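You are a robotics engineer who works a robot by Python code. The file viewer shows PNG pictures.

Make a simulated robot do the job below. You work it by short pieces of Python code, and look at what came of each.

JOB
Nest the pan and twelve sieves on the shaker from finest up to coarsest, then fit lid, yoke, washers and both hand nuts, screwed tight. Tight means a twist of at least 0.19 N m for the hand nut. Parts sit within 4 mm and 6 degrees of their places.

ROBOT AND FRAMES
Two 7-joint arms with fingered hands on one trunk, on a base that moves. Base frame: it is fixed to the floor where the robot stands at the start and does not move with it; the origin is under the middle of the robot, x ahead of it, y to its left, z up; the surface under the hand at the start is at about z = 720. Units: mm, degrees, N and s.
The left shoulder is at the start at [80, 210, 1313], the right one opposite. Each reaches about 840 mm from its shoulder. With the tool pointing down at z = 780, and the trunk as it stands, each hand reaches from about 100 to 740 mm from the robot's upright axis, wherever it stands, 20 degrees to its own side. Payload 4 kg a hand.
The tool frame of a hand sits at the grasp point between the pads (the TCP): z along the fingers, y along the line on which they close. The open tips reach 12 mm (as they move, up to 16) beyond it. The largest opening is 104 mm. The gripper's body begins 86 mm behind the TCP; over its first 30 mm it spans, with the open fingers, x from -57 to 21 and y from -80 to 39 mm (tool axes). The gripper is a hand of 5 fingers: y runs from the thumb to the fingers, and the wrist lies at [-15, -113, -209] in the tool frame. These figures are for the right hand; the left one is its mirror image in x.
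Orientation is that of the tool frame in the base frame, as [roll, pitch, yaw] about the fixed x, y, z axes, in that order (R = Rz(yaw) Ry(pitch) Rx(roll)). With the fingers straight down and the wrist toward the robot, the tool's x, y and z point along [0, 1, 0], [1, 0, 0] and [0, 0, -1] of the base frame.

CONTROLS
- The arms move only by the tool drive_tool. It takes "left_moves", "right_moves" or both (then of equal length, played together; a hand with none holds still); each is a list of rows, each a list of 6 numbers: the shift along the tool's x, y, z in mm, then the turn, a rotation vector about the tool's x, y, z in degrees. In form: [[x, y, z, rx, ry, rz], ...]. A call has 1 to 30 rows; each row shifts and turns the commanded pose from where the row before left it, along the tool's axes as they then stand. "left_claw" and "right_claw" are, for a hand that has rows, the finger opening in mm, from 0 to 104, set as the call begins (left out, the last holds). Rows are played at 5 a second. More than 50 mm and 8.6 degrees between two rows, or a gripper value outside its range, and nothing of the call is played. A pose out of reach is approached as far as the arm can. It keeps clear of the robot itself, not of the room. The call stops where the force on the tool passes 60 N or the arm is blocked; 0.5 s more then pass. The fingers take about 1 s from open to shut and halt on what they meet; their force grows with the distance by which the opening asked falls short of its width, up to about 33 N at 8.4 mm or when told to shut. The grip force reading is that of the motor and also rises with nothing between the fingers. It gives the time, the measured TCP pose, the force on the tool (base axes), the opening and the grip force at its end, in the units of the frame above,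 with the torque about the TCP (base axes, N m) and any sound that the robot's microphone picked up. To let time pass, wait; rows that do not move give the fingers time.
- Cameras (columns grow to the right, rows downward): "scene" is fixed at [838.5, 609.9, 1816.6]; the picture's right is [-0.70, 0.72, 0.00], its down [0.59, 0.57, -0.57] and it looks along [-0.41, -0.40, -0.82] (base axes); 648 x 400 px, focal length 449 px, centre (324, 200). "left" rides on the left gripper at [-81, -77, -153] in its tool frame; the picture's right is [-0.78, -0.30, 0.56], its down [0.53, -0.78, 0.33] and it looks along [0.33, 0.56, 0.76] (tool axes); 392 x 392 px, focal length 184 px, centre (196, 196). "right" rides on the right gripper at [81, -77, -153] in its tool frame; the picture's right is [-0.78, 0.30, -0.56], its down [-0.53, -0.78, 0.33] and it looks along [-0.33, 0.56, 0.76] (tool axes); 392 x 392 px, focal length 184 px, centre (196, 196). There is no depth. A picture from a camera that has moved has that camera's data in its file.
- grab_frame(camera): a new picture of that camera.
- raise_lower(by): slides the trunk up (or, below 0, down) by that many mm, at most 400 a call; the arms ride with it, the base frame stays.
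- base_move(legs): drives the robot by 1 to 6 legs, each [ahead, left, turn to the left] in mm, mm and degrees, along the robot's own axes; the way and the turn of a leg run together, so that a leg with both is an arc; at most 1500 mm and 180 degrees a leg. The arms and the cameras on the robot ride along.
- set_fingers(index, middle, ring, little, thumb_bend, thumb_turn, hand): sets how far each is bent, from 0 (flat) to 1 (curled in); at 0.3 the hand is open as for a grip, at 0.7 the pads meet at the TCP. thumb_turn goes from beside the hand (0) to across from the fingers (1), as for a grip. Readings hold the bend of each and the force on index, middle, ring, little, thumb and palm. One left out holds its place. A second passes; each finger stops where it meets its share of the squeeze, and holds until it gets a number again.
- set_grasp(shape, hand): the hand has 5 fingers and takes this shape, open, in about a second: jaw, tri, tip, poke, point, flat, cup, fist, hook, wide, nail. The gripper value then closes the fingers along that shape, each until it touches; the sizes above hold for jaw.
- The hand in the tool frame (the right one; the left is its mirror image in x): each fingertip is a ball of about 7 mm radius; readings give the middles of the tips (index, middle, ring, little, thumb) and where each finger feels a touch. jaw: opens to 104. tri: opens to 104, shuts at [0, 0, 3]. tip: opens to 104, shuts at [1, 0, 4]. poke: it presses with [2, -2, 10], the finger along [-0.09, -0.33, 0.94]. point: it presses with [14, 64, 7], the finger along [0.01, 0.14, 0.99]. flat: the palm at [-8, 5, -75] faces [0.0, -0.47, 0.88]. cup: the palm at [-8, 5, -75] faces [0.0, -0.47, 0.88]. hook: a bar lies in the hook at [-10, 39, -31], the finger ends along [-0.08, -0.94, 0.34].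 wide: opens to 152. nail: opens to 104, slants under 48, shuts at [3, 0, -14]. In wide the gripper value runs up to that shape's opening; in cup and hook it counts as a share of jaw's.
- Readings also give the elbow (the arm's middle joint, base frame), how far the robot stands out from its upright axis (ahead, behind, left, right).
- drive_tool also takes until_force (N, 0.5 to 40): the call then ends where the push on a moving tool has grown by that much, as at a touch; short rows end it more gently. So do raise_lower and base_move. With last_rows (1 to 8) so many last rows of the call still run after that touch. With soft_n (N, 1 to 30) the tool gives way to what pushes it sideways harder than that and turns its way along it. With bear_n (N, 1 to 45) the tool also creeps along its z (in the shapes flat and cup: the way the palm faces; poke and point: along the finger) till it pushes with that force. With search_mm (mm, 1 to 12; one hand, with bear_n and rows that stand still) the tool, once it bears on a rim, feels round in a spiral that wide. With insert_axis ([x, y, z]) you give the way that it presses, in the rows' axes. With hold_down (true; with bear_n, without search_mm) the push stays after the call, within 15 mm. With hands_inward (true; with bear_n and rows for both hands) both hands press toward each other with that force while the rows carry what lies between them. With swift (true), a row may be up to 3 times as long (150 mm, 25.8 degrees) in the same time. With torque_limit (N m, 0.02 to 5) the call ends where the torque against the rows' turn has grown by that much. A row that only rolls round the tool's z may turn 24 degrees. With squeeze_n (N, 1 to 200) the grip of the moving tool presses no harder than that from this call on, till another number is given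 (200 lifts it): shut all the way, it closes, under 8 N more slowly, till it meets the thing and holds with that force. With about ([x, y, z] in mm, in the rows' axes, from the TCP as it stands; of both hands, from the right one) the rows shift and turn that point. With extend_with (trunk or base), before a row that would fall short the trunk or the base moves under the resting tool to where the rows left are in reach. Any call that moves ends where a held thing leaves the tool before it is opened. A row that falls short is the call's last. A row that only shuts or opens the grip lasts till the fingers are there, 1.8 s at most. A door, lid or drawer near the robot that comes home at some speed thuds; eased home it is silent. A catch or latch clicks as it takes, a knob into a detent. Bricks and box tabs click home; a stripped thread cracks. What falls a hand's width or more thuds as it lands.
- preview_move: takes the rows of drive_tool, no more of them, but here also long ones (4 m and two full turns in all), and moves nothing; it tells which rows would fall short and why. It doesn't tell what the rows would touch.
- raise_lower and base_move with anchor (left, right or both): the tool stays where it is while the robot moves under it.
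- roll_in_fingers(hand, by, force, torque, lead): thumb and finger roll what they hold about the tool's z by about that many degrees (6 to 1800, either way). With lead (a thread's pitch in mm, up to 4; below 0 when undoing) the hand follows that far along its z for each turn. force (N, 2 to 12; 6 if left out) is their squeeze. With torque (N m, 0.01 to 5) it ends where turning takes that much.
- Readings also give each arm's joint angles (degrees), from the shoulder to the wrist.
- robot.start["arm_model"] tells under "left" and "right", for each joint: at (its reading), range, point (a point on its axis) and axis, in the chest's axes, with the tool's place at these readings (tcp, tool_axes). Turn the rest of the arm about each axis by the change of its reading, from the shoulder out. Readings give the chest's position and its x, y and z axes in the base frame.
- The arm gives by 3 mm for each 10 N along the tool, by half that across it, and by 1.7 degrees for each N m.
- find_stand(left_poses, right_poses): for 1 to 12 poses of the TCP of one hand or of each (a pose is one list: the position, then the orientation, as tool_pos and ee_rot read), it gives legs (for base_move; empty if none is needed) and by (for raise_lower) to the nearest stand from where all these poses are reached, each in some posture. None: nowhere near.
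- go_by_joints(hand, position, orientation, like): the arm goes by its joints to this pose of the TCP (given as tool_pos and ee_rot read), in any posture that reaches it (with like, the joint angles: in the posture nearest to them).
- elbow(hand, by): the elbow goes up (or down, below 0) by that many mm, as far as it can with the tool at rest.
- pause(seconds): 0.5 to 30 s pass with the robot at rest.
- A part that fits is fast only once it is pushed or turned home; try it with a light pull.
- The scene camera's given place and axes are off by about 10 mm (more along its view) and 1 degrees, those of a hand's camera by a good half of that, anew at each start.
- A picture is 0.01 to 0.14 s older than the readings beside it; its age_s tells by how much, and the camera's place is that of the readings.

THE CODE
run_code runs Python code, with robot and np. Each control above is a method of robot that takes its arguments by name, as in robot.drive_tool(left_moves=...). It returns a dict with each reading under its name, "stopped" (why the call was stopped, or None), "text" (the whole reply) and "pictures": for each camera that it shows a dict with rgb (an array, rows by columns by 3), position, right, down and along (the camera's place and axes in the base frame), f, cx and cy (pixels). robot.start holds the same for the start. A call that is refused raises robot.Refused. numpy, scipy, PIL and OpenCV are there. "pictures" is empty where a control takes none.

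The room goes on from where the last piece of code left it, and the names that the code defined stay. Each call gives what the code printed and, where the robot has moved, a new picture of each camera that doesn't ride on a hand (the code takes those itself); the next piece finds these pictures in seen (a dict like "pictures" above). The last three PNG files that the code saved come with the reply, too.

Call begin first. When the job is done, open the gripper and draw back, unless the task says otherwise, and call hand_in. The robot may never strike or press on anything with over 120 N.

Request:
begin()

```text
The code runs in /workdir/runs/start0.
time: 0.0
left_tool_pos: [295.0, 354.7, 1213.7]
left_ee_rot: [-179.9, 0.1, 90.0]
left_contact_force: [0.4, -0.1, -0.5]
left_torque: [-0.01, 0.0, -0.02]
left_gripper_width: 103.4
left_grip_force: 0.1
left_shape: jaw
left_bend: [0.3, 0.3, 0.3, 0.3, 0.3, 0.97]
left_finger forces: [0.1, 0.0, 0.1, 0.1, 0.1, 0.0]
left_fingertips: [[-6.0, 58.7, 3.0], [10.8, 58.8, 3.7], [28.5, 60.1, 0.0], [43.3, 56.6, -19.3], [-0.1, -59.3, 1.7]]
left_joint angles: [-84.8, -66.5, 144.9, 130.1, 88.1, -112.4, 19.0]
left_elbow: [46.1, 477.3, 1174.6]
right_tool_pos: [493.5, -4.5, 1242.7]
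right_ee_rot: [-179.9, 0.1, 89.9]
right_contact_force: [0.2, 0.0, -0.1]
right_torque: [-0.01, -0.01, -0.03]
right_gripper_width: 103.5
right_grip_force: 0.1
right_shape: jaw
right_bend: [0.3, 0.3, 0.3, 0.3, 0.3, 0.97]
right_finger forces: [0.1, 0.0, 0.0, 0.0, 0.0, 0.0]
right_fingertips: [[5.3, 58.4, 3.4], [-11.0, 59.1, 4.6], [-27.9, 59.3, -0.1], [-43.4, 56.5, -19.3], [0.0, -59.3, 1.7]]
right_joint angles: [-49.0, 67.6, 21.4, 94.1, -44.8, -115.3, -1.3]
right_elbow: [251.0, -2.7, 1180.2]
trunk travel left (down, up): [-688.0, 152.0]
robot x, y, heading: [0.6, 2.5, 0.2]
stands out: [570.0, 270.0, 542.0, 299.0]
chest position: [2.4, 2.2, 1311.7]
chest axes: [[1.0, 0.0, -0.0018], [0.0, 1.0, -0.0017], [0.0018, 0.0017, 1.0]]
at 0 s; pictures: scene
```

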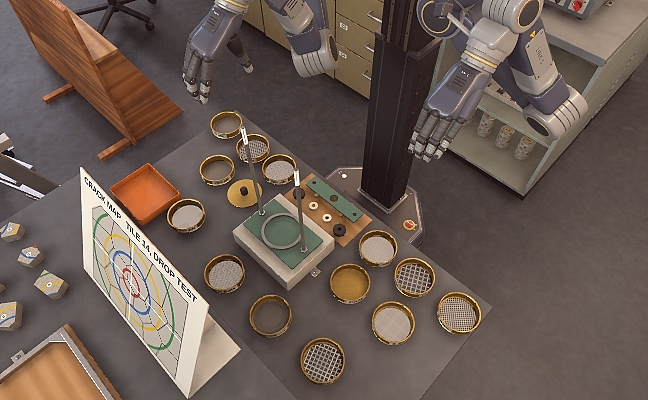

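```python
import numpy as np, cv2, json, time
from PIL import Image
print(robot.start.keys())
print(robot.start['arm_model'])
def save(p,name,scale=1):
    im=Image.fromarray(p['rgb'] if isinstance(p,dict) else p)
    if scale!=1: im=im.resize((int(im.width*scale),int(im.height*scale)),Image.LANCZOS)
    im.save(name)
r=robot.grab_frame(camera='scene'); print(r.keys()); S0=r['pictures']['scene']
print({k:v for k,v in S0.items() if k!='rgb'})
save(S0['rgb'][90:400,150:500],'s.png',4)
L0=robot.grab_frame(camera='left')['pictures']['left']; R0=robot.grab_frame(camera='right')['pictures']['right']
save(L0,'l.png',2); save(R0,'r.png',2)
print({k:v for k,v in L0.items() if k!='rgb'})
print({k:v for k,v in R0.items() if k!='rgb'})
```

```text
dict_keys(['stopped', 'text', 'time', 'left_tool_pos', 'left_ee_rot', 'left_contact_force', 'left_torque', 'left_gripper_width', 'left_grip_force', 'left_shape', 'left_bend', 'left_finger forces', 'left_fingertips', 'left_joint angles', 'left_elbow', 'right_tool_pos', 'right_ee_rot', 'right_contact_force', 'right_torque', 'right_gripper_width', 'right_grip_force', 'right_shape', 'right_bend', 'right_finger forces', 'right_fingertips', 'right_joint angles', 'right_elbow', 'trunk travel left (down, up)', 'robot x, y, heading', 'stands out', 'chest position', 'chest axes', 'pictures', 'arm_model'])
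{'left': {'at': [-84.84, -66.55, 144.9, 130.12, 88.13, -112.38, 18.99], 'range': [[-107.0, 107.0], [-66.0, 124.0], [-147.0, 147.0], [2.0, 147.0], [-164.0, 164.0], [-115.0, 115.0], [-172.0, 172.0]], 'point': [[77.5, 207.7, 70.6], [77.6, 207.8, 0.6], [70.3, 290.1, -35.1], [42.2, 474.6, -133.4], [81.4, 426.7, -57.3], [176.7, 365.0, 112.2], [218.9, 365.1, 56.4]], 'axis': [[-0.0018, -0.0017, 1.0], [-0.9959, -0.09, -0.0019], [0.0819, -0.9143, 0.3966], [0.8364, -0.1534, -0.5263], [-0.4673, 0.3025, -0.8308], [-0.2593, -0.9452, -0.1984], [-0.6037, -0.0017, 0.7972]], 'slides': [False, False, False, False, False, False, False], 'tcp': [290.7, 350.5, -96.8], 'tool_axes': [[-0.0002, 1.0, 0.002], [1.0, 0.0002, 0.0024], [0.0024, 0.002, -1.0]]}, 'right': {'at': [-49.0, 67.56, 21.38, 94.1, -44.82, -115.34, -1.3], 'range': [[-107.0, 107.0], [-66.0, 124.0], [-147.0, 147.0], [2.0, 147.0], [-164.0, 164.0], [-115.0, 115.0], [-172.0, 172.0]], 'point': [[77.5, -212.3, 69.9], [77.6, -212.2, -0.1], [132.3, -149.4, -34.3], [249.6, -3.3, -131.2], [281.1, -19.4, -39.7], [375.4, -24.0, 141.1], [417.7, -23.9, 85.3]], 'axis': [[0.0018, 0.0017, -1.0], [0.7547, -0.656, 0.0003], [0.6071, 0.6982, -0.3794], [0.6121, -0.7153, -0.337], [0.462, -0.0223, 0.8866], [-0.0181, -0.9997, -0.0158], [0.6037, 0.0016, -0.7972]], 'slides': [False, False, False, False, False, False, False], 'tcp': [489.4, -8.5, -67.8], 'tool_axes': [[0.0, 1.0, 0.0021], [1.0, 0.0, 0.0024], [0.0024, 0.0021, -1.0]]}}
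dict_keys(['stopped', 'text', 'taken', 'pictures'])
{'position': array([ 838.5,  609.9, 1816.6]), 'right': array([-0.6969,  0.7171,  0.    ]), 'down': array([ 0.5905,  0.5738, -0.5675]), 'along': array([-0.407 , -0.3955, -0.8234]), 'f': 448.6, 'cx': 324.0, 'cy': 200.0, 'age_s': 0.116}
{'position': array([ 219.3,  273.2, 1366.6]), 'right': array([-0.2956, -0.7767, -0.5561]), 'down': array([-0.7772,  0.534 , -0.3326]), 'along': array([ 0.5554,  0.334 , -0.7616]), 'f': 183.8, 'cx': 196.0, 'cy': 196.0, 'age_s': 0.097}
{'position': array([ 417.8,   76.3, 1396.1]), 'right': array([ 0.2969, -0.7754,  0.5573]), 'down': array([-0.7767, -0.5356, -0.3315]), 'along': array([ 0.5555, -0.3344, -0.7613]), 'f': 183.8, 'cx': 196.0, 'cy': 196.0, 'age_s': 0.095}
at 0 s; pictures: s.png, l.png, r.png
```

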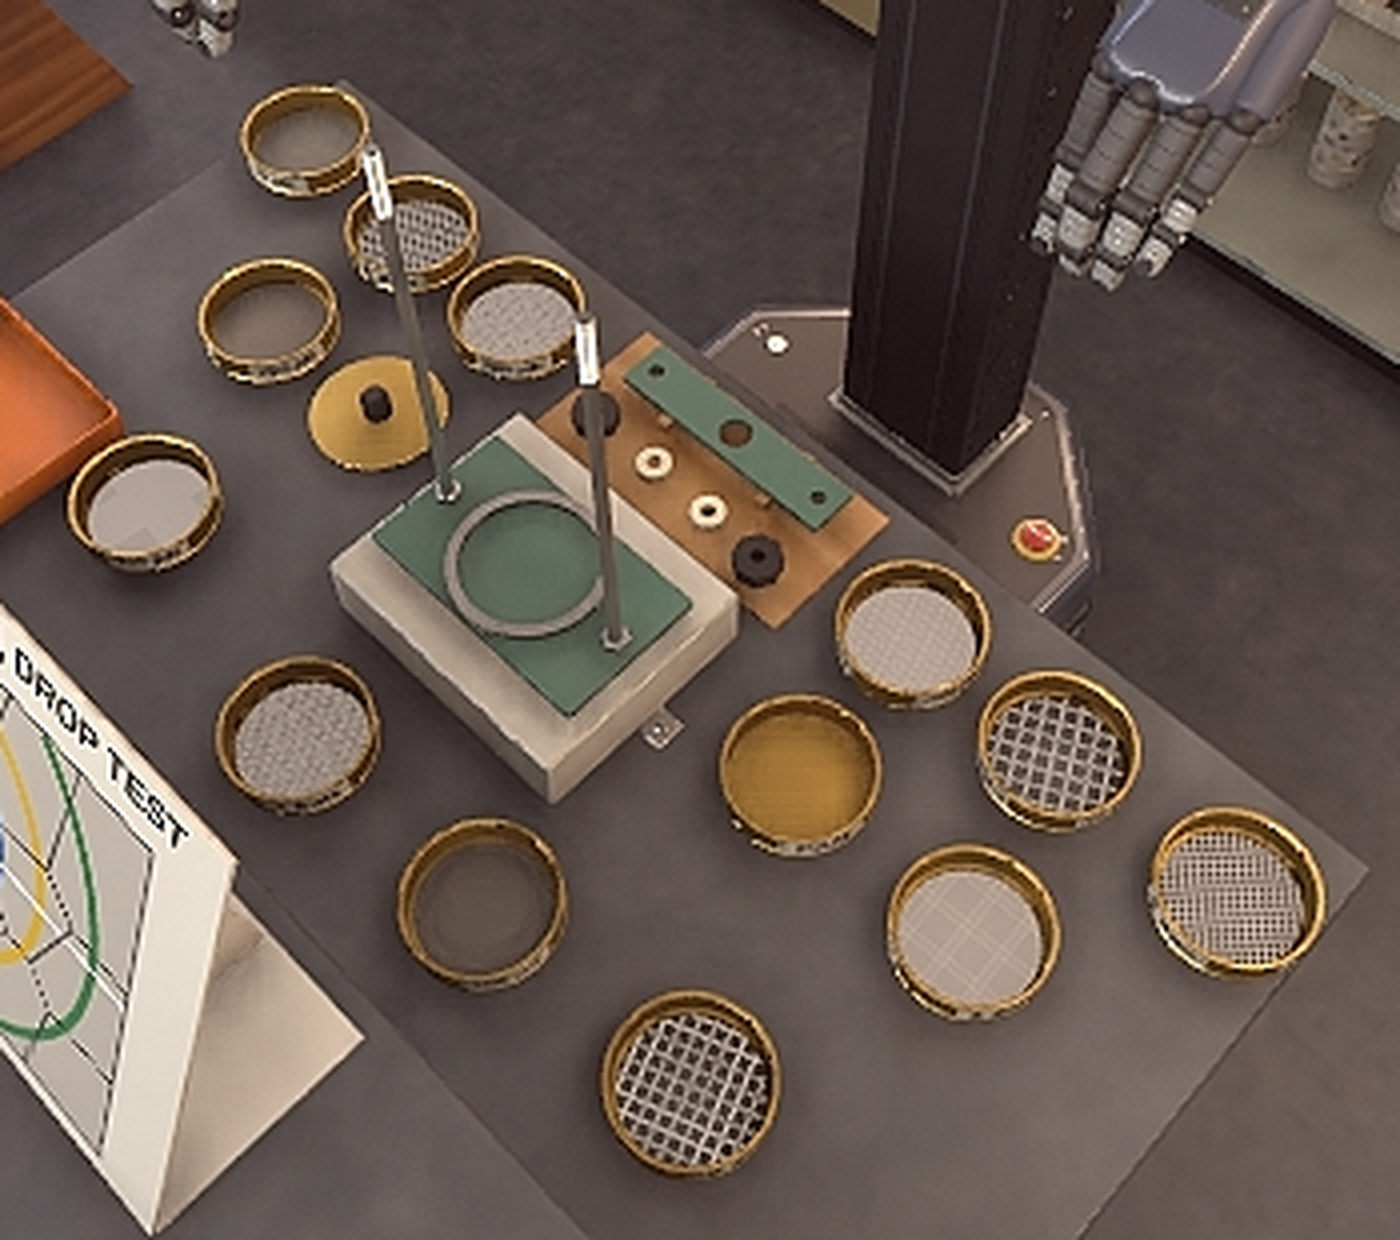

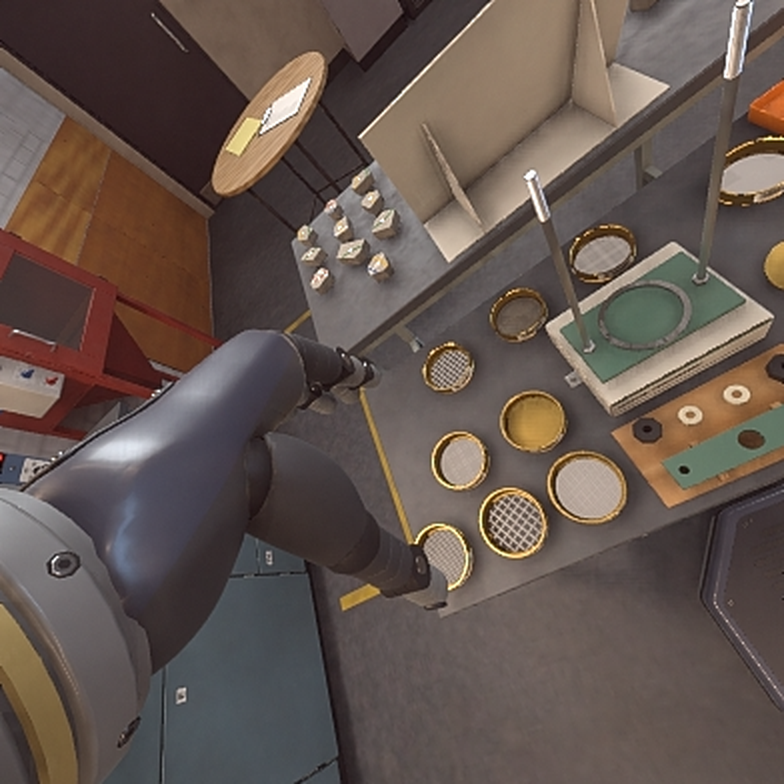

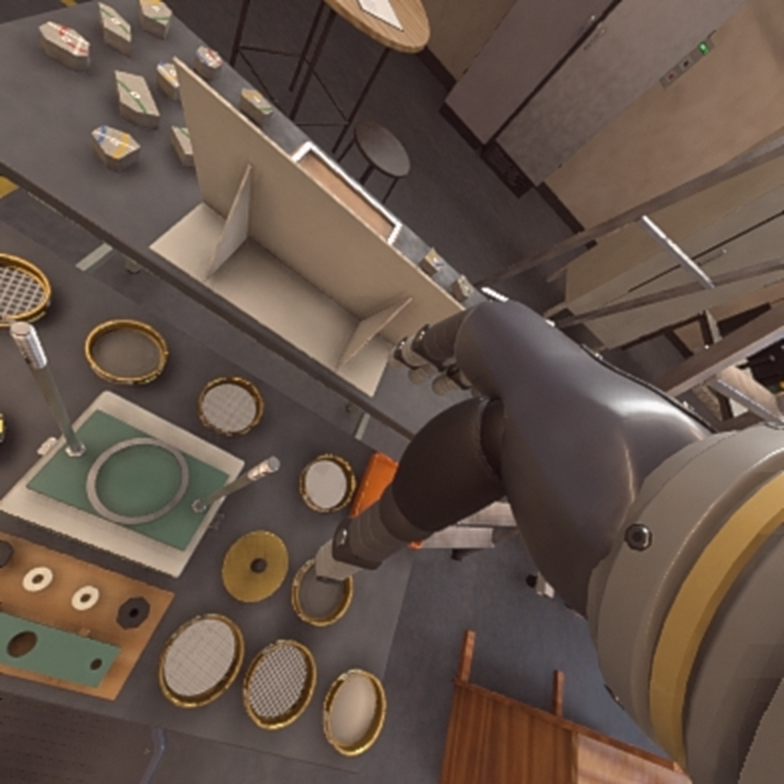

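```python
from scipy.spatial.transform import Rotation as Rot
from scipy.optimize import least_squares
np.set_printoptions(precision=1,suppress=True,linewidth=160)
def ray(p,u,v):
    d=p['along']+p['right']*(u-p['cx'])/p['f']+p['down']*(v-p['cy'])/p['f']
    return np.array(p['position'],float),d/np.linalg.norm(d)
def onz(p,u,v,z):
    o,d=ray(p,u,v); return o+d*(z-o[2])/d[2]
def proj(p,X):
    X=np.atleast_2d(X)-p['position']; z=X@p['along']
    return np.stack([p['cx']+p['f']*(X@p['right'])/z,p['cy']+p['f']*(X@p['down'])/z],-1)
def tri(obs):
    A=np.zeros((3,3));b=np.zeros(3)
    for p,u,v in obs:
        o,d=ray(p,u,v);M=np.eye(3)-np.outer(d,d);A+=M;b+=M@o
    X=np.linalg.solve(A,b)
    return X,[np.linalg.norm(np.cross(X-ray(p,u,v)[0],ray(p,u,v)[1])).round(1) for p,u,v in obs]
sc=lambda u,v:(S0,150+u/4,90+v/4)
l_=lambda u,v:(L0,u/2,v/2)
r_=lambda u,v:(R0,u/2,v/2)
print('rodL top',tri([sc(587,322),l_(531,175),r_(21,328)]))
print('rodR top',tri([sc(372,151),l_(742,3),r_(274,464)]))
print('rodL base',tri([sc(616,638),l_(588,347),r_(76,450)]))
print('rodR base',tri([sc(449,490),l_(702,279),r_(198,506)]))
print('washer1',tri([sc(707,511),l_(690,414),r_(37,579)]))
print('washer2',tri([sc(654,462),l_(737,394),r_(85,598)]))
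print('yoke mid',tri([sc(736,432),l_(752,439),r_(22,643)]))
print('lid knob',tri([sc(376,397),r_(259,566)]))
pts=dict(A=(305,135),B=(412,229),C=(517,312),D=(269,315),E=(145,497),F=(298,731),G=(482,900),H=(691,1081),I=(973,930),J=(1238,889),K=(1059,748),M=(913,631),PAN=(801,771))
for k,(u,v) in pts.items(): print(k,onz(*sc(u,v),755))
print(onz(*sc(240,135),755),onz(*sc(603,1081),755),onz(*sc(780,1081),755))
for n,uv in dict(tc1=(1368,868),tc2=(342,80),t3=(590,1235)).items(): print(n,onz(*sc(*uv),720))
```

```text
rodL top (array([ 492.8,  191.4, 1133.2]), [np.float64(6.5), np.float64(1.7), np.float64(6.7)])
rodR top (array([ 492.2,   31.4, 1135.2]), [np.float64(5.4), np.float64(2.0), np.float64(6.8)])
rodL base (array([491.2, 192.7, 809.4]), [np.float64(6.7), np.float64(1.8), np.float64(8.3)])
rodR base (array([490.4,  33.7, 811.1]), [np.float64(5.8), np.float64(2.5), np.float64(7.9)])
washer1 (array([355.3, 141.9, 749.6]), [np.float64(6.8), np.float64(1.4), np.float64(7.5)])
washer2 (array([352.1,  85.6, 749.7]), [np.float64(7.1), np.float64(1.5), np.float64(8.0)])
yoke mid (array([296.3, 112.4, 755.7]), [np.float64(7.9), np.float64(2.2), np.float64(8.7)])
lid knob (array([458.4, -90.4, 769.8]), [np.float64(6.6), np.float64(6.6)])
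A [ 319.3 -338.3  755. ]
B [ 324.8 -198.9  755. ]
C [323.8 -78.9 755. ]
D [ 456.2 -211.   755. ]
E [ 618.7 -143.9  755. ]
F [656.8  74.7 755. ]
G [649.5 244.  755. ]
H [637.7 410.7 755. ]
I [455.1 470.9 755. ]
J [321.9 571.1 755. ]
K [323.6 434.7 755. ]
M [323.9 312.4 755. ]
PAN [450.9 326.6 755. ]
[ 356.2 -376.2  755. ] [673.  374.3 755. ] [601.9 447.5 755. ]
tc1 [235.6 621.2 720. ]
tc2 [ 238.9 -397.9  720. ]
t3 [732.2 422.5 720. ]
at 0 s; pictures: none, as the robot has not moved
```

```python
ST=dict(robot.start)
def upd(r):
    for k,v in r.items():
        if k not in('pictures',): ST[k]=v
    return r
def pose(h):
    return np.array(ST[h+'_tool_pos'],float),Rot.from_euler('xyz',ST[h+'_ee_rot'],degrees=True).as_matrix()
def eul(R): return list(Rot.from_matrix(R).as_euler('xyz',degrees=True))
RD=np.array([[0,1,0],[1,0,0],[0,0,-1]],float).T
def Rz(a): return Rot.from_euler('z',a,degrees=True).as_matrix()
def Ry(a): return Rot.from_euler('y',a,degrees=True).as_matrix()
def Rx(a): return Rot.from_euler('x',a,degrees=True).as_matrix()
def mkrows(p0,R0,p1,R1,step=40,astep=8,nmin=1):
    p0=np.array(p0,float);p1=np.array(p1,float)
    rv=Rot.from_matrix(R0.T@R1).as_rotvec()
    n=max(nmin,int(np.ceil(np.linalg.norm(p1-p0)/step-1e-9)),int(np.ceil(np.degrees(np.linalg.norm(rv))/astep-1e-9)))
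    rows=[]
    for i in range(n):
        Ri=R0@Rot.from_rotvec(rv*i/n).as_matrix()
        rows.append([float(x) for x in list(Ri.T@((p1-p0)/n))+list(np.degrees(rv)/n)])
    return rows
def brief(r,h):
    print(h,'t',r.get('time'),'stop:',r['stopped'],'pos',r[h+'_tool_pos'],'rot',r[h+'_ee_rot'],'F',r[h+'_contact_force'],'T',r[h+'_torque'],'w',r[h+'_gripper_width'],'gf',r[h+'_grip_force'])
    for k in r:
        if 'sound' in k or 'heard' in k: print('   ',k,r[k])
def path(h,wps,step=40,astep=8):
    p,R=pose(h);rows=[]
    for w in wps:
        p1,R1=w
        if R1 is None:R1=R
        if p1 is None:p1=p
        rows+=mkrows(p,R,p1,R1,step,astep);p,R=np.array(p1,float),R1
    return rows
def prev(h,wps):
    rows=path(h,wps,step=200,astep=40)
    r=robot.preview_move(**{h+'_moves':rows}); print(r['text']); return r
def move(h,p1=None,R1=None,step=40,astep=8,claw=None,wps=None,quiet=False,**kw):
    rows=path(h,wps or [(p1,R1)],step,astep)
    for i in range(0,len(rows),30):
        a={h+'_moves':rows[i:i+30]}
        if claw is not None and i==0:a[h+'_claw']=claw
        r=upd(robot.drive_tool(**a,**kw))
        if r['stopped']:break
    if not quiet or r['stopped']: brief(r,h)
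    return r
def grab(c): return robot.grab_frame(camera=c)['pictures'][c]
CAM={'right':dict(p=np.array([81,-77,-153.]),right=np.array([-.78,.30,-.56]),down=np.array([-.53,-.78,.33]),along=np.array([-.33,.56,.76])),
     'left':dict(p=np.array([-81,-77,-153.]),right=np.array([-.78,-.30,.56]),down=np.array([.53,-.78,.33]),along=np.array([.33,.56,.76]))}
for h,P in(('left',L0),('right',R0)):
    p,R=pose(h); print(h,R.T@(P['position']-p),[np.round(R.T@P[k],3).tolist() for k in('right','down','along')])
prev('left',[([400,400,900],RD)])
prev('right',[([400,-200,1240],RD),([400,-200,900],RD)])
```

```text
left [ -81.8  -76.  -152.6] [[-0.776, -0.295, 0.558], [0.535, -0.777, 0.333], [0.335, 0.557, 0.76]]
right [  80.4  -76.1 -153.4] [[-0.776, 0.297, -0.556], [-0.536, -0.775, 0.334], [-0.332, 0.557, 0.761]]
every row is in reach
left fingertips at the last pose, as now bent (base frame): [[457.0, 393.0, 898.0], [458.0, 410.0, 897.0], [459.0, 427.0, 901.0], [456.0, 442.0, 920.0], [340.0, 399.0, 899.0]]
every row is in reach
right fingertips at the last pose, as now bent (base frame): [[458.0, -195.0, 897.0], [459.0, -212.0, 896.0], [459.0, -229.0, 900.0], [457.0, -244.0, 919.0], [341.0, -201.0, 898.0]]
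at 0 s; pictures: scene
```

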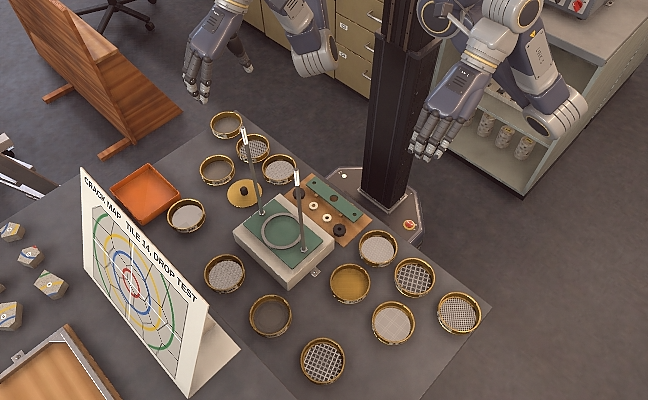

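```python
r=move('left',[300,420,900],RD)
print(r['text'])
P=grab('left'); save(P,'l.png',3)
VL=[P]
```

```text
left t 3.0 stop: None pos [299.4, 416.9, 900.9] rot [-179.9, -0.1, 89.9] F [0.6, -0.3, -0.1] T [-0.02, 0.03, -0.02] w 103.4 gf 0.0
time: 3.0
left_tool_pos: [299.4, 416.9, 900.9]
left_ee_rot: [-179.9, -0.1, 89.9]
left_contact_force: [0.6, -0.3, -0.1]
left_torque: [-0.02, 0.03, -0.02]
left_gripper_width: 103.4
left_grip_force: 0.0
left_shape: jaw
left_bend: [0.3, 0.3, 0.3, 0.3, 0.3, 0.97]
left_finger forces: [0.0, 0.1, 0.0, 0.0, 0.1, 0.0]
left_fingertips: [[-6.0, 58.7, 3.0], [10.8, 58.8, 3.7], [28.5, 60.1, 0.0], [43.3, 56.6, -19.3], [-0.1, -59.3, 1.7]]
left_joint angles: [-28.1, -27.6, 71.1, 108.6, 49.0, -68.5, -39.7]
left_elbow: [-53.3, 262.9, 1050.1]
right_tool_pos: [493.3, -4.7, 1243.0]
right_ee_rot: [-179.9, 0.1, 89.9]
right_contact_force: [-0.4, -0.3, 0.0]
right_torque: [-0.01, 0.0, 0.01]
right_gripper_width: 103.5
right_grip_force: 0.1
right_shape: jaw
right_bend: [0.3, 0.3, 0.3, 0.3, 0.3, 0.97]
right_finger forces: [0.0, 0.1, 0.1, 0.0, 0.0, 0.0]
right_fingertips: [[5.3, 58.4, 3.4], [-11.0, 59.1, 4.6], [-27.9, 59.3, -0.1], [-43.4, 56.5, -19.3], [0.0, -59.3, 1.7]]
right_joint angles: [-49.0, 67.5, 21.4, 94.0, -44.8, -115.3, -1.2]
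right_elbow: [253.2, -3.2, 1181.6]
left joints allow a turn about the tool's z of: [180.0, -260.0]
trunk travel left (down, up): [-688.0, 152.0]
robot x, y, heading: [0.6, 2.5, 0.2]
stands out: [570.0, 270.0, 482.0, 299.0]
chest position: [2.3, 0.6, 1313.4]
chest axes: [[1.0, 0.0, -0.0015], [0.0, 1.0, -0.0013], [0.0015, 0.0013, 1.0]]
at 3 s; pictures: scene, l.png
```

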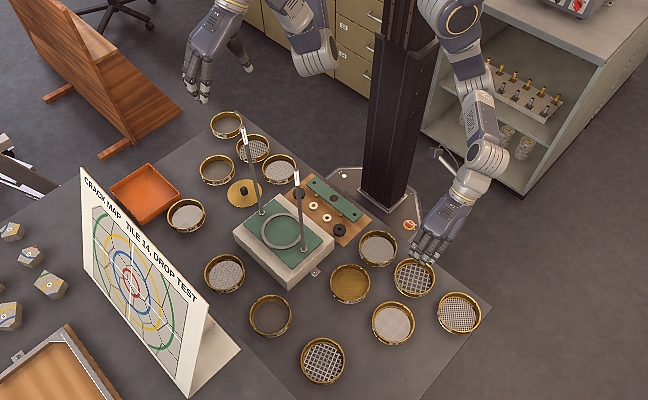

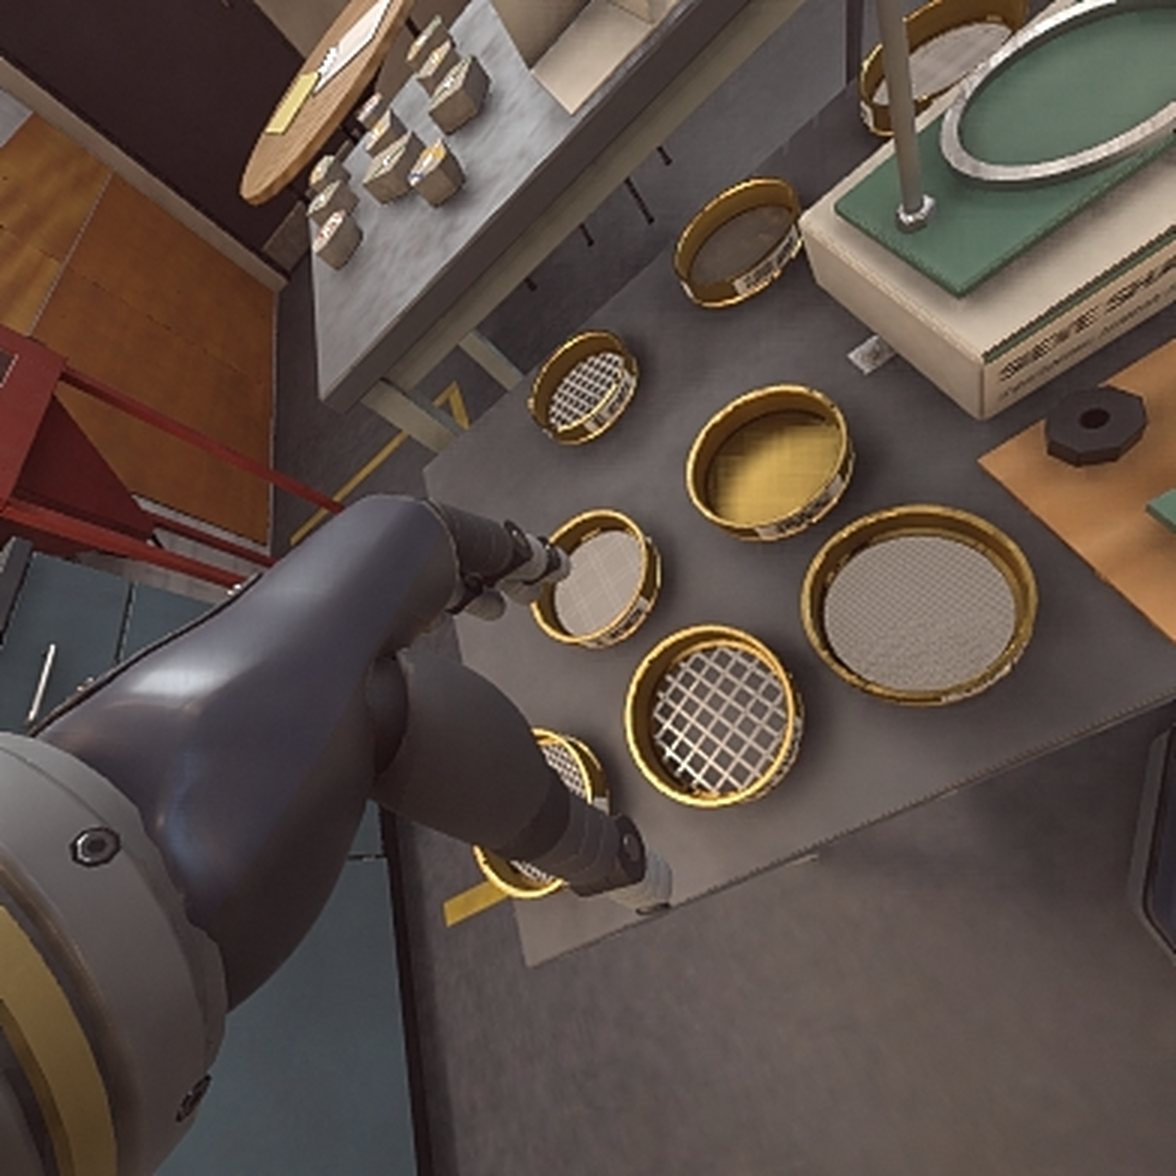

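```python
for h,P in(('left',L0),('right',R0)):
    p=np.array(robot.start[h+'_tool_pos']);R=Rot.from_euler('xyz',robot.start[h+'_ee_rot'],degrees=True).as_matrix()
    CAM[h]=dict(p=R.T@(P['position']-p),**{k:R.T@P[k] for k in('right','down','along')})
def Rt(tilt=0,yaw=0,roll=0): return Rz(yaw)@Ry(-tilt)@Rx(roll)@RD
print(Rt(50))
def tcp_for_cam(h,c,R): return np.array(c,float)-R@CAM[h]['p']
def look(P,X,w=130,hgt=90,ppm=6,up=(0,0,1)):
    X=np.array(X,float);o=np.array(P['position']);d=X-o;D=np.linalg.norm(d);d/=D
    rr=np.cross(d,up);rr/=np.linalg.norm(rr);dn=np.cross(d,rr)
    u,v=np.meshgrid((np.arange(int(w*ppm))/ppm-w/2),(np.arange(int(hgt*ppm))/ppm-hgt/2))
    Q=X+u[...,None]*rr+v[...,None]*dn
    uv=proj(P,Q.reshape(-1,3)).reshape(u.shape+(2,)).astype(np.float32)-0.5
    return cv2.remap(P['rgb'],uv[...,0],uv[...,1],cv2.INTER_LANCZOS4)
upd(robot.set_grasp(shape='fist',hand='left'))
R=Rt(50); t=tcp_for_cam('left',[290,420,860],R); print(t)
prev('left',[([400,480,900],R),(t,R)])
```

```text
[[ 0.   0.6  0.8]
 [ 1.   0.   0. ]
 [ 0.   0.8 -0.6]]
[455.7 501.8 820.1]
every row is in reach
left fingertips at the last pose, as now bent (base frame): [[408.0, 498.0, 852.0], [411.0, 513.0, 847.0], [405.0, 529.0, 848.0], [402.0, 541.0, 851.0], [454.0, 482.0, 847.0]]
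at 5 s; pictures: scene
```

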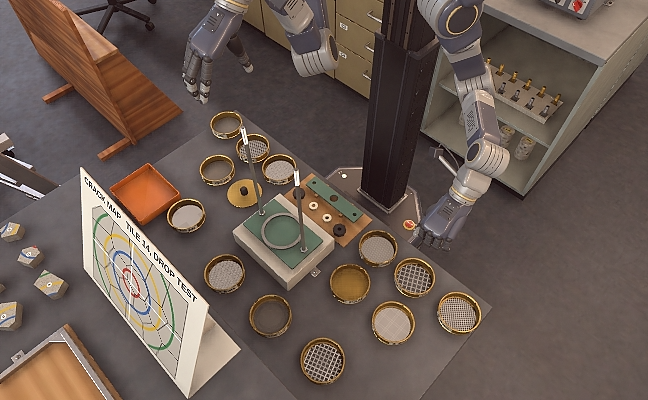

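```python
r=move('left',wps=[([400,480,900],R),(t,R)])
P=grab('left'); save(P,'l.png',3); VL.append(P)
SV={k:onz(*sc(u,v),755)[:2] for k,(u,v) in pts.items()}
save(np.vstack([look(P,[*SV[k],740]) for k in('I','PAN')]),'c.png')
```

```text
left t 7.3 stop: None pos [455.3, 504.2, 818.9] rot [130.1, 0.1, 90.0] F [0.5, 0.5, -0.8] T [-0.01, -0.01, 0.01] w 96.0 gf 0.0
at 7 s; pictures: scene, l.png, c.png
```

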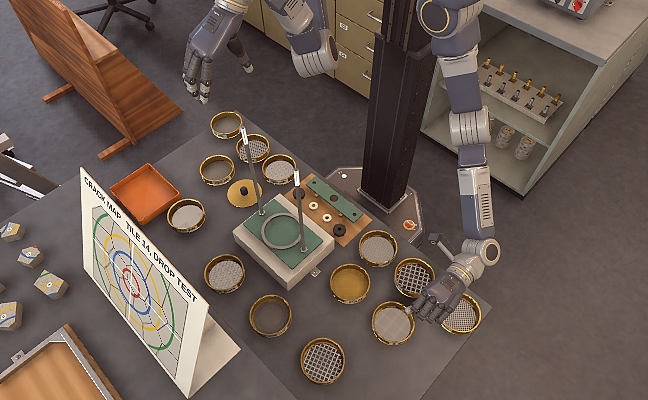

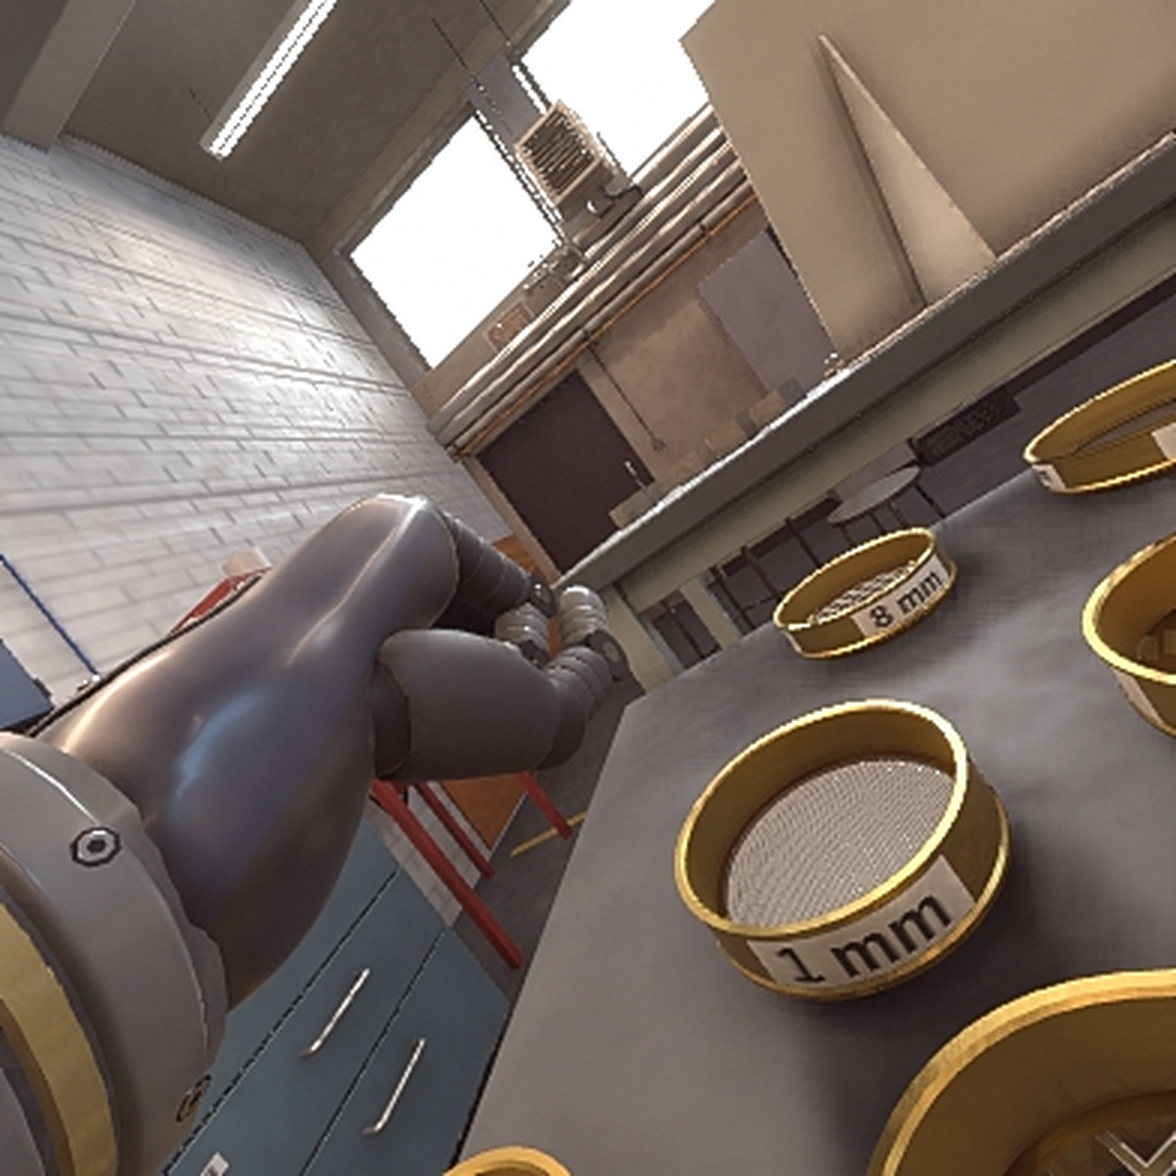

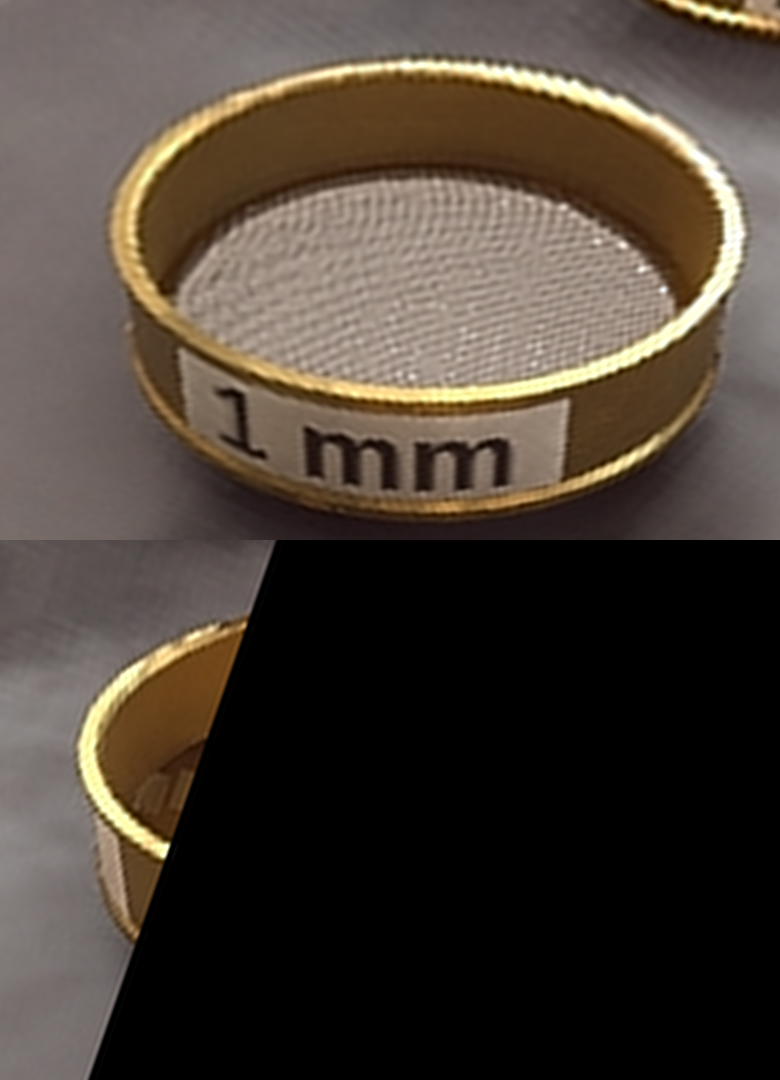

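```python
def view(h,c,R,keys,via=None):
    t=tcp_for_cam(h,c,R)
    wps=([via] if via is not None else [])+[(t,R)]
    r=robot.preview_move(**{h+'_moves':path(h,wps,200,40)})
    if not r['text'].startswith('every row'): print(r['text']); return None
    r=move(h,wps=wps)
    P=grab(h); (VL if h=='left' else VR).append(P)
    return P,[look(P,[*SV[k],738],ppm=4) for k in keys]
VR=[]
ims=[]
for c,R,keys in (([160,520,880],Rt(35,0),'J'),([150,390,880],Rt(35,0),'KJ'),([150,290,880],Rt(35,0),'M')):
    o=view('left',c,R,keys)
    if o: ims+=o[1]
def sheet(ims,name='c.png',n=2):
    ims=list(ims)
    while len(ims)%n: ims.append(np.zeros_like(ims[0]))
    save(np.vstack([np.hstack(ims[i:i+n]) for i in range(0,len(ims),n)]),name)
sheet(ims); save(VL[-1],'l.png',3)
```

```text
left t 8.9 stop: None pos [311.7, 602.4, 800.2] rot [144.6, -0.1, 90.3] F [1.0, -1.0, -0.5] T [-0.03, 0.01, -0.01] w 96.0 gf 0.0
left t 10.3 stop: None pos [297.0, 469.1, 799.1] rot [145.2, 0.1, 89.9] F [-0.3, -0.5, 0.1] T [0.0, 0.01, 0.03] w 96.0 gf 0.0
left t 11.6 stop: None pos [299.1, 372.2, 797.2] rot [145.3, 0.2, 89.8] F [-0.8, -0.3, -0.8] T [-0.04, 0.0, -0.01] w 96.0 gf 0.0
at 12 s; pictures: scene, c.png, l.png
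```

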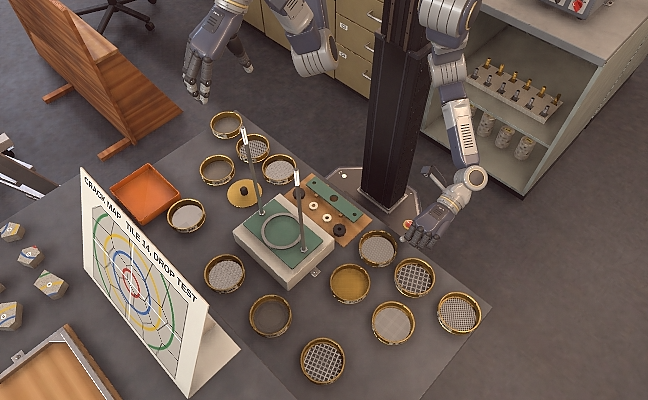

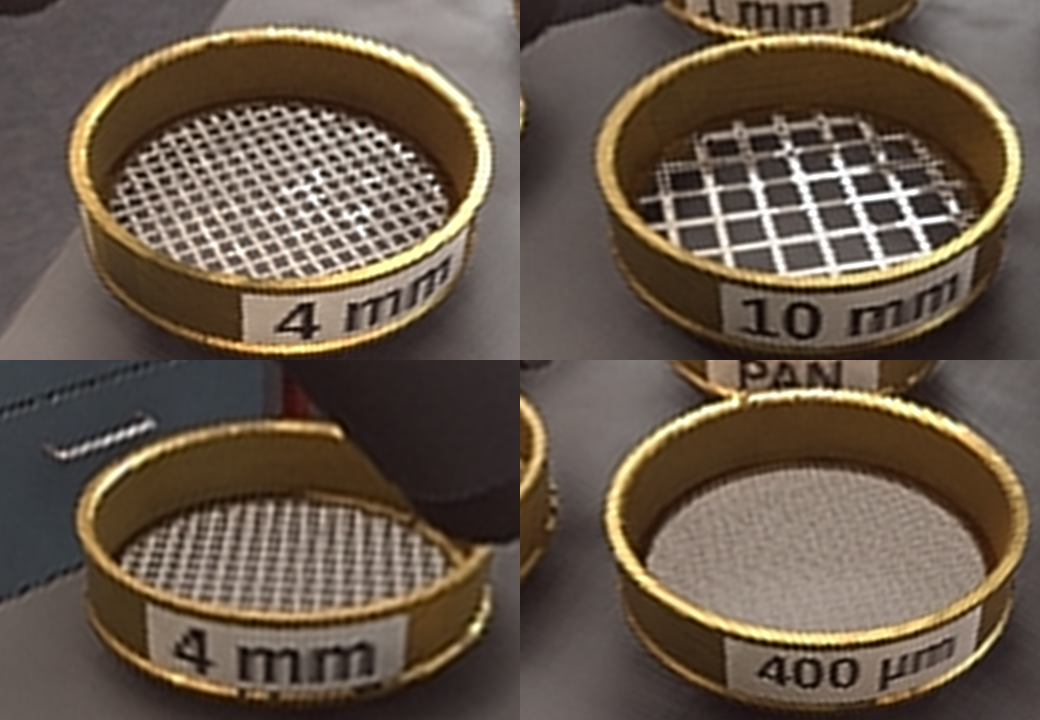

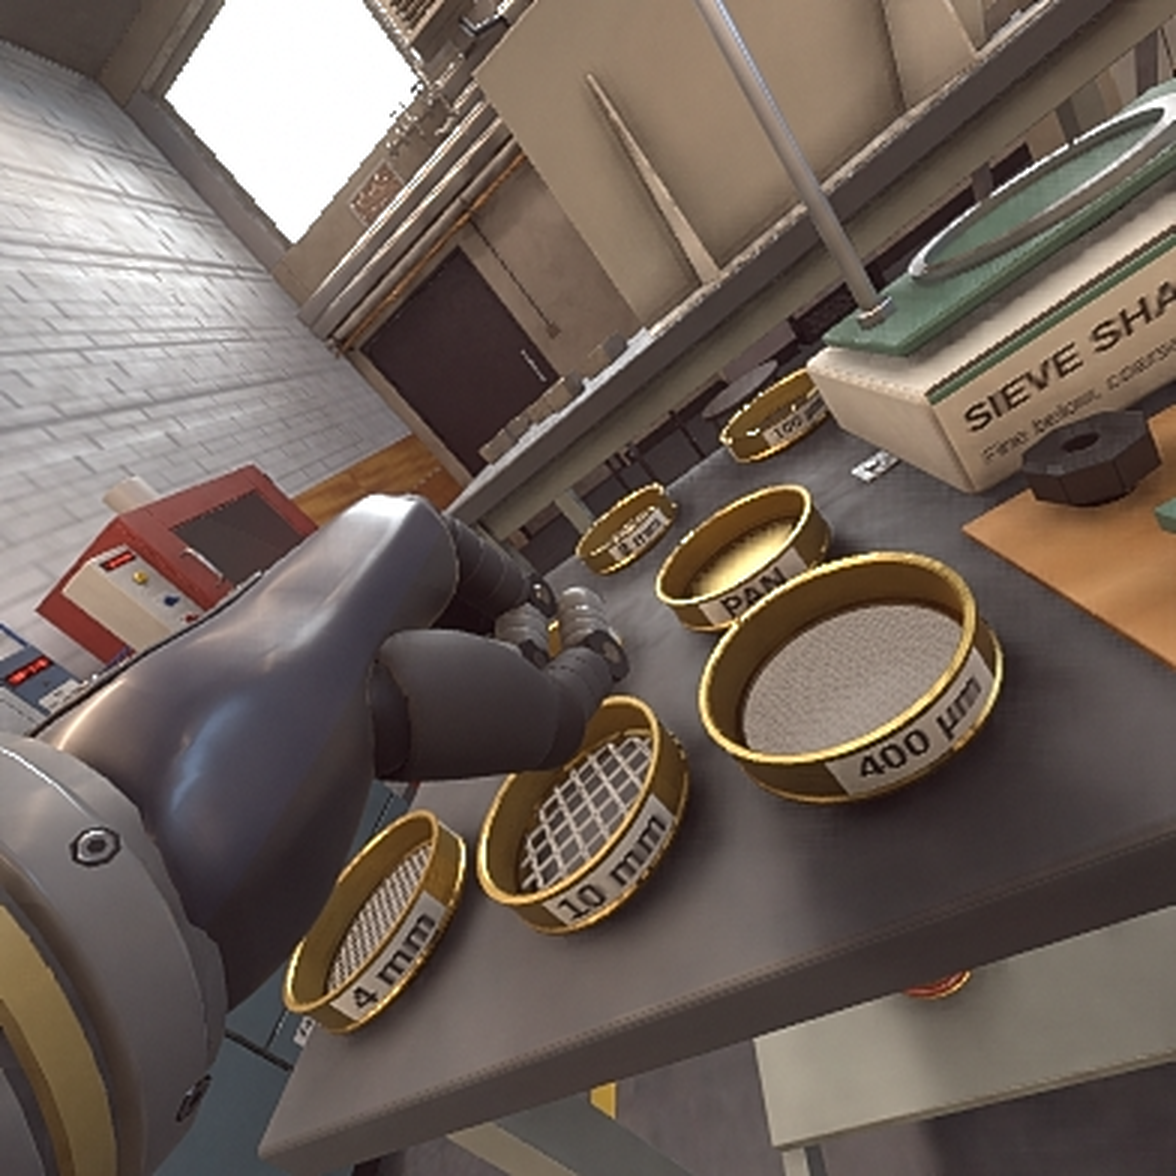

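```python
ims=[]
o=view('left',[400,310,885],Rt(35,-10),'GH',via=([330,400,850],Rt(35,0))); ims+=o[1]
o=view('left',[490,310,880],Rt(35,-25),'GF'); ims+=o[1]
sheet(ims); save(VL[-1],'l.png',3)
```

```text
left t 13.7 stop: None pos [563.7, 367.7, 806.9] rot [144.8, -0.2, 80.2] F [-0.5, 0.1, 0.4] T [-0.01, 0.01, 0.0] w 96.0 gf 0.0
left hand would fall short: row 1 (row 1: joint 4 at its end (1 is at the shoulder); short by 7.0 mm and 1.0 degrees; the last pose is in reach with the trunk moved by -100.0 mm; with extend_with the robot looks for a place from which the rows are in reach)
left fingertips at the last pose, as now bent (base frame): [[623.0, 330.0, 841.0], [628.0, 344.0, 839.0], [630.0, 361.0, 842.0], [633.0, 372.0, 845.0], [654.0, 299.0, 822.0]]
Traceback (most recent call last):
  File "code8", line 4, in <module>
    o=view('left',[490,310,880],Rt(35,-25),'GF'); ims+=o[1]
                                                       ~^^^
TypeError: 'NoneType' object is not subscriptable
at 14 s; pictures: scene
```

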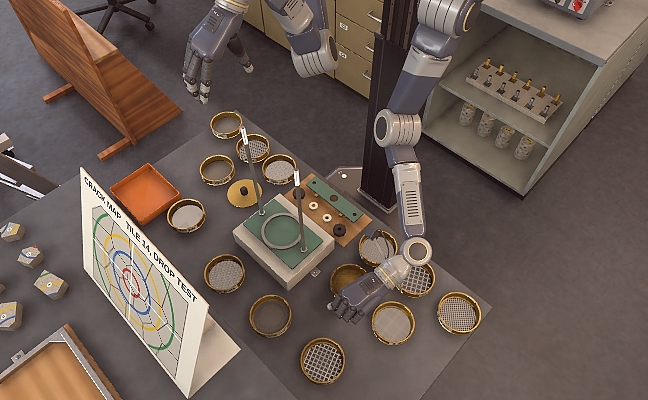

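```python
o=view('left',[465,300,885],Rt(35,-25),'GF'); ims+=o[1]
sheet(ims); save(VL[-1],'l.png',3)
```

```text
left t 14.9 stop: None pos [634.2, 308.9, 805.7] rot [145.1, 0.1, 64.7] F [0.2, 0.1, 0.5] T [0.02, 0.03, -0.03] w 96.0 gf 0.0
at 15 s; pictures: scene, c.png, l.png
```

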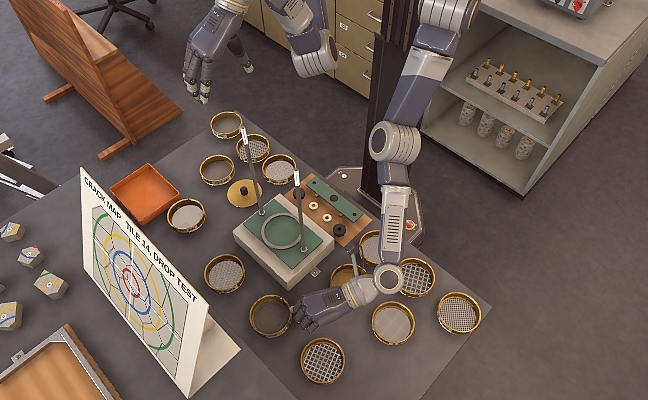

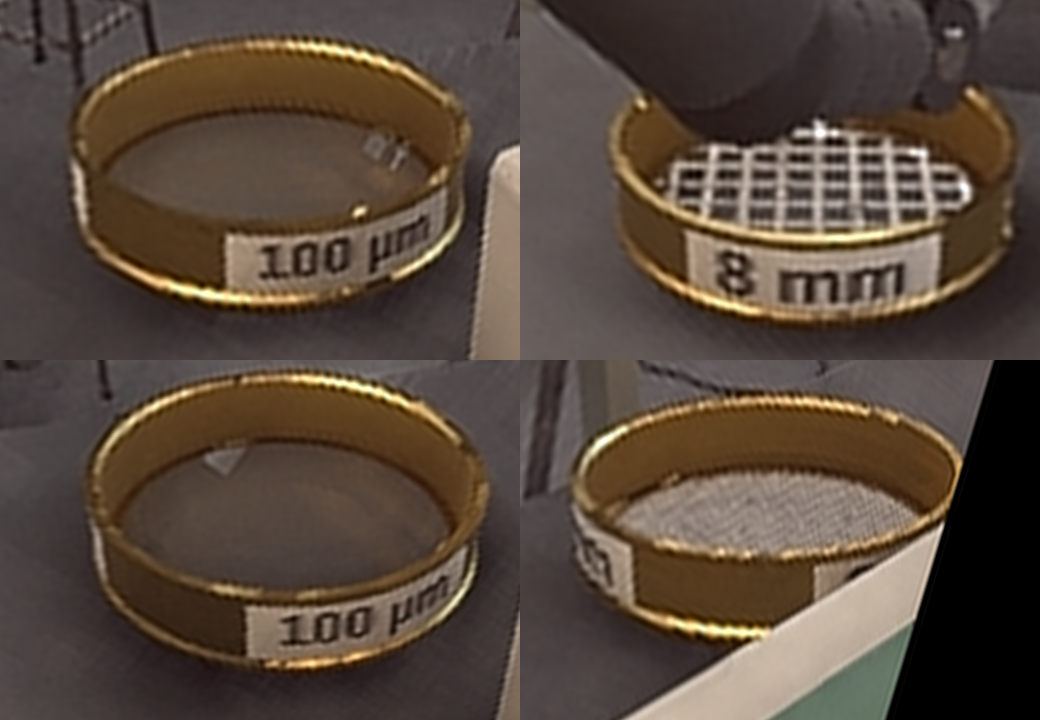

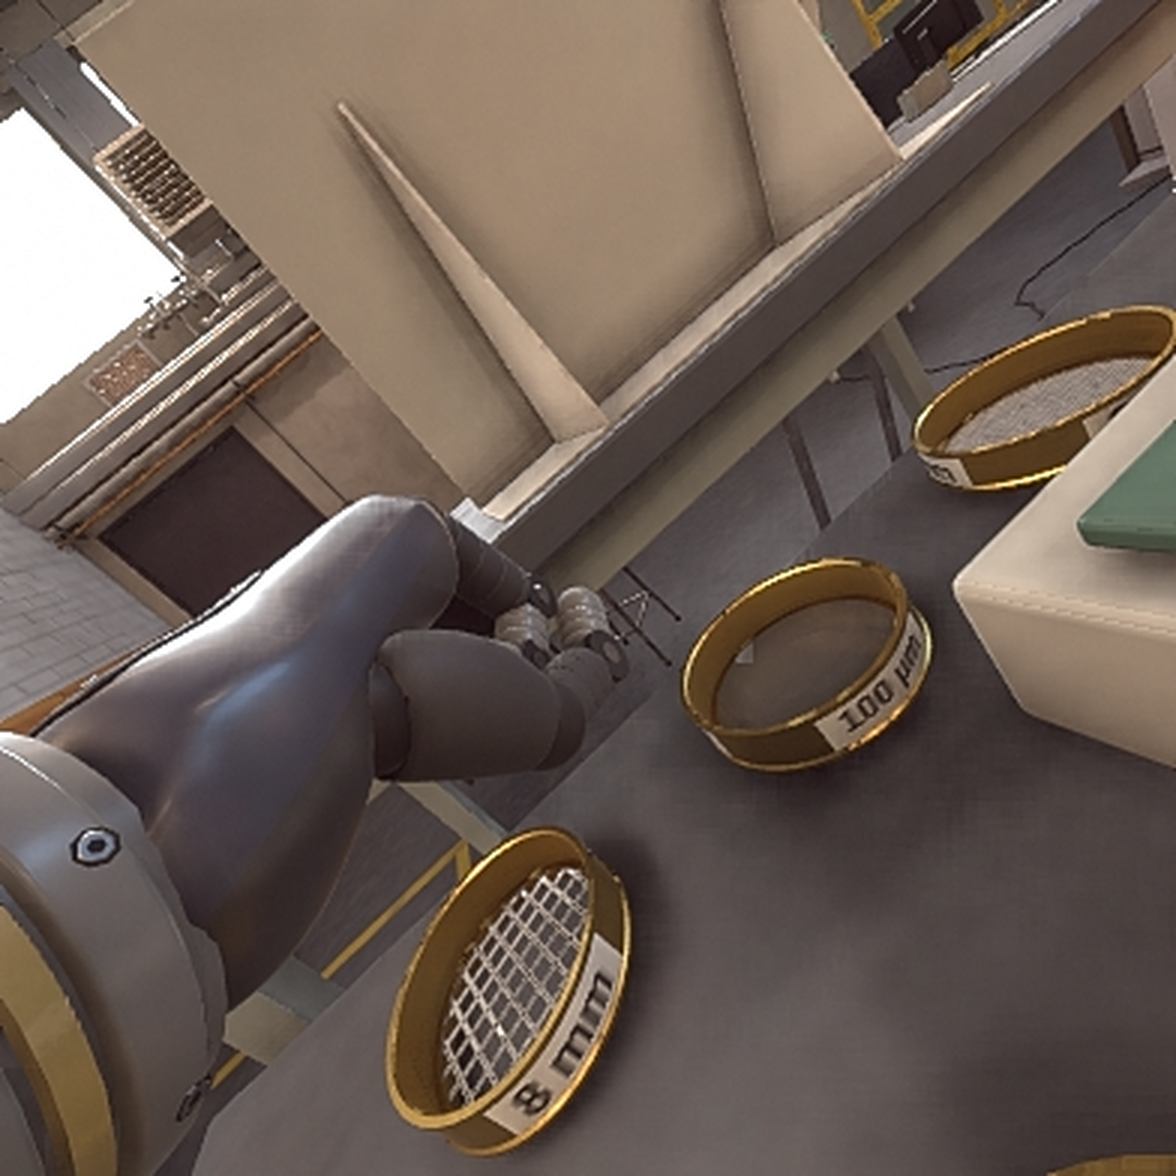

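```python
r=move('left',wps=[([560,400,860],Rt(35,-10)),([420,420,920],Rt(0,0))])
P=grab('left'); VL.append(P)
upd(robot.set_grasp(shape='fist',hand='right'))
prev('right',[([450,-250,1243],RD),([400,-300,950],RD)])
r=move('right',wps=[([450,-250,1243],RD),([400,-300,950],RD)])
P=grab('right'); VR.append(P); save(P,'r.png',3)
```

```text
left t 17.3 stop: None pos [420.7, 418.9, 912.0] rot [-180.0, 0.1, 90.2] F [-0.2, -0.2, 0.8] T [-0.01, 0.0, -0.01] w 96.0 gf 0.0
every row is in reach
right fingertips at the last pose, as now bent (base frame): [[395.0, -294.0, 1007.0], [392.0, -310.0, 1006.0], [389.0, -325.0, 1008.0], [390.0, -338.0, 1012.0], [420.0, -279.0, 971.0]]
right t 23.2 stop: None pos [398.3, -301.9, 950.7] rot [-179.9, 0.1, 89.9] F [0.9, -0.3, 0.0] T [0.01, 0.0, -0.02] w 95.8 gf 0.1
at 23 s; pictures: scene, r.png
```

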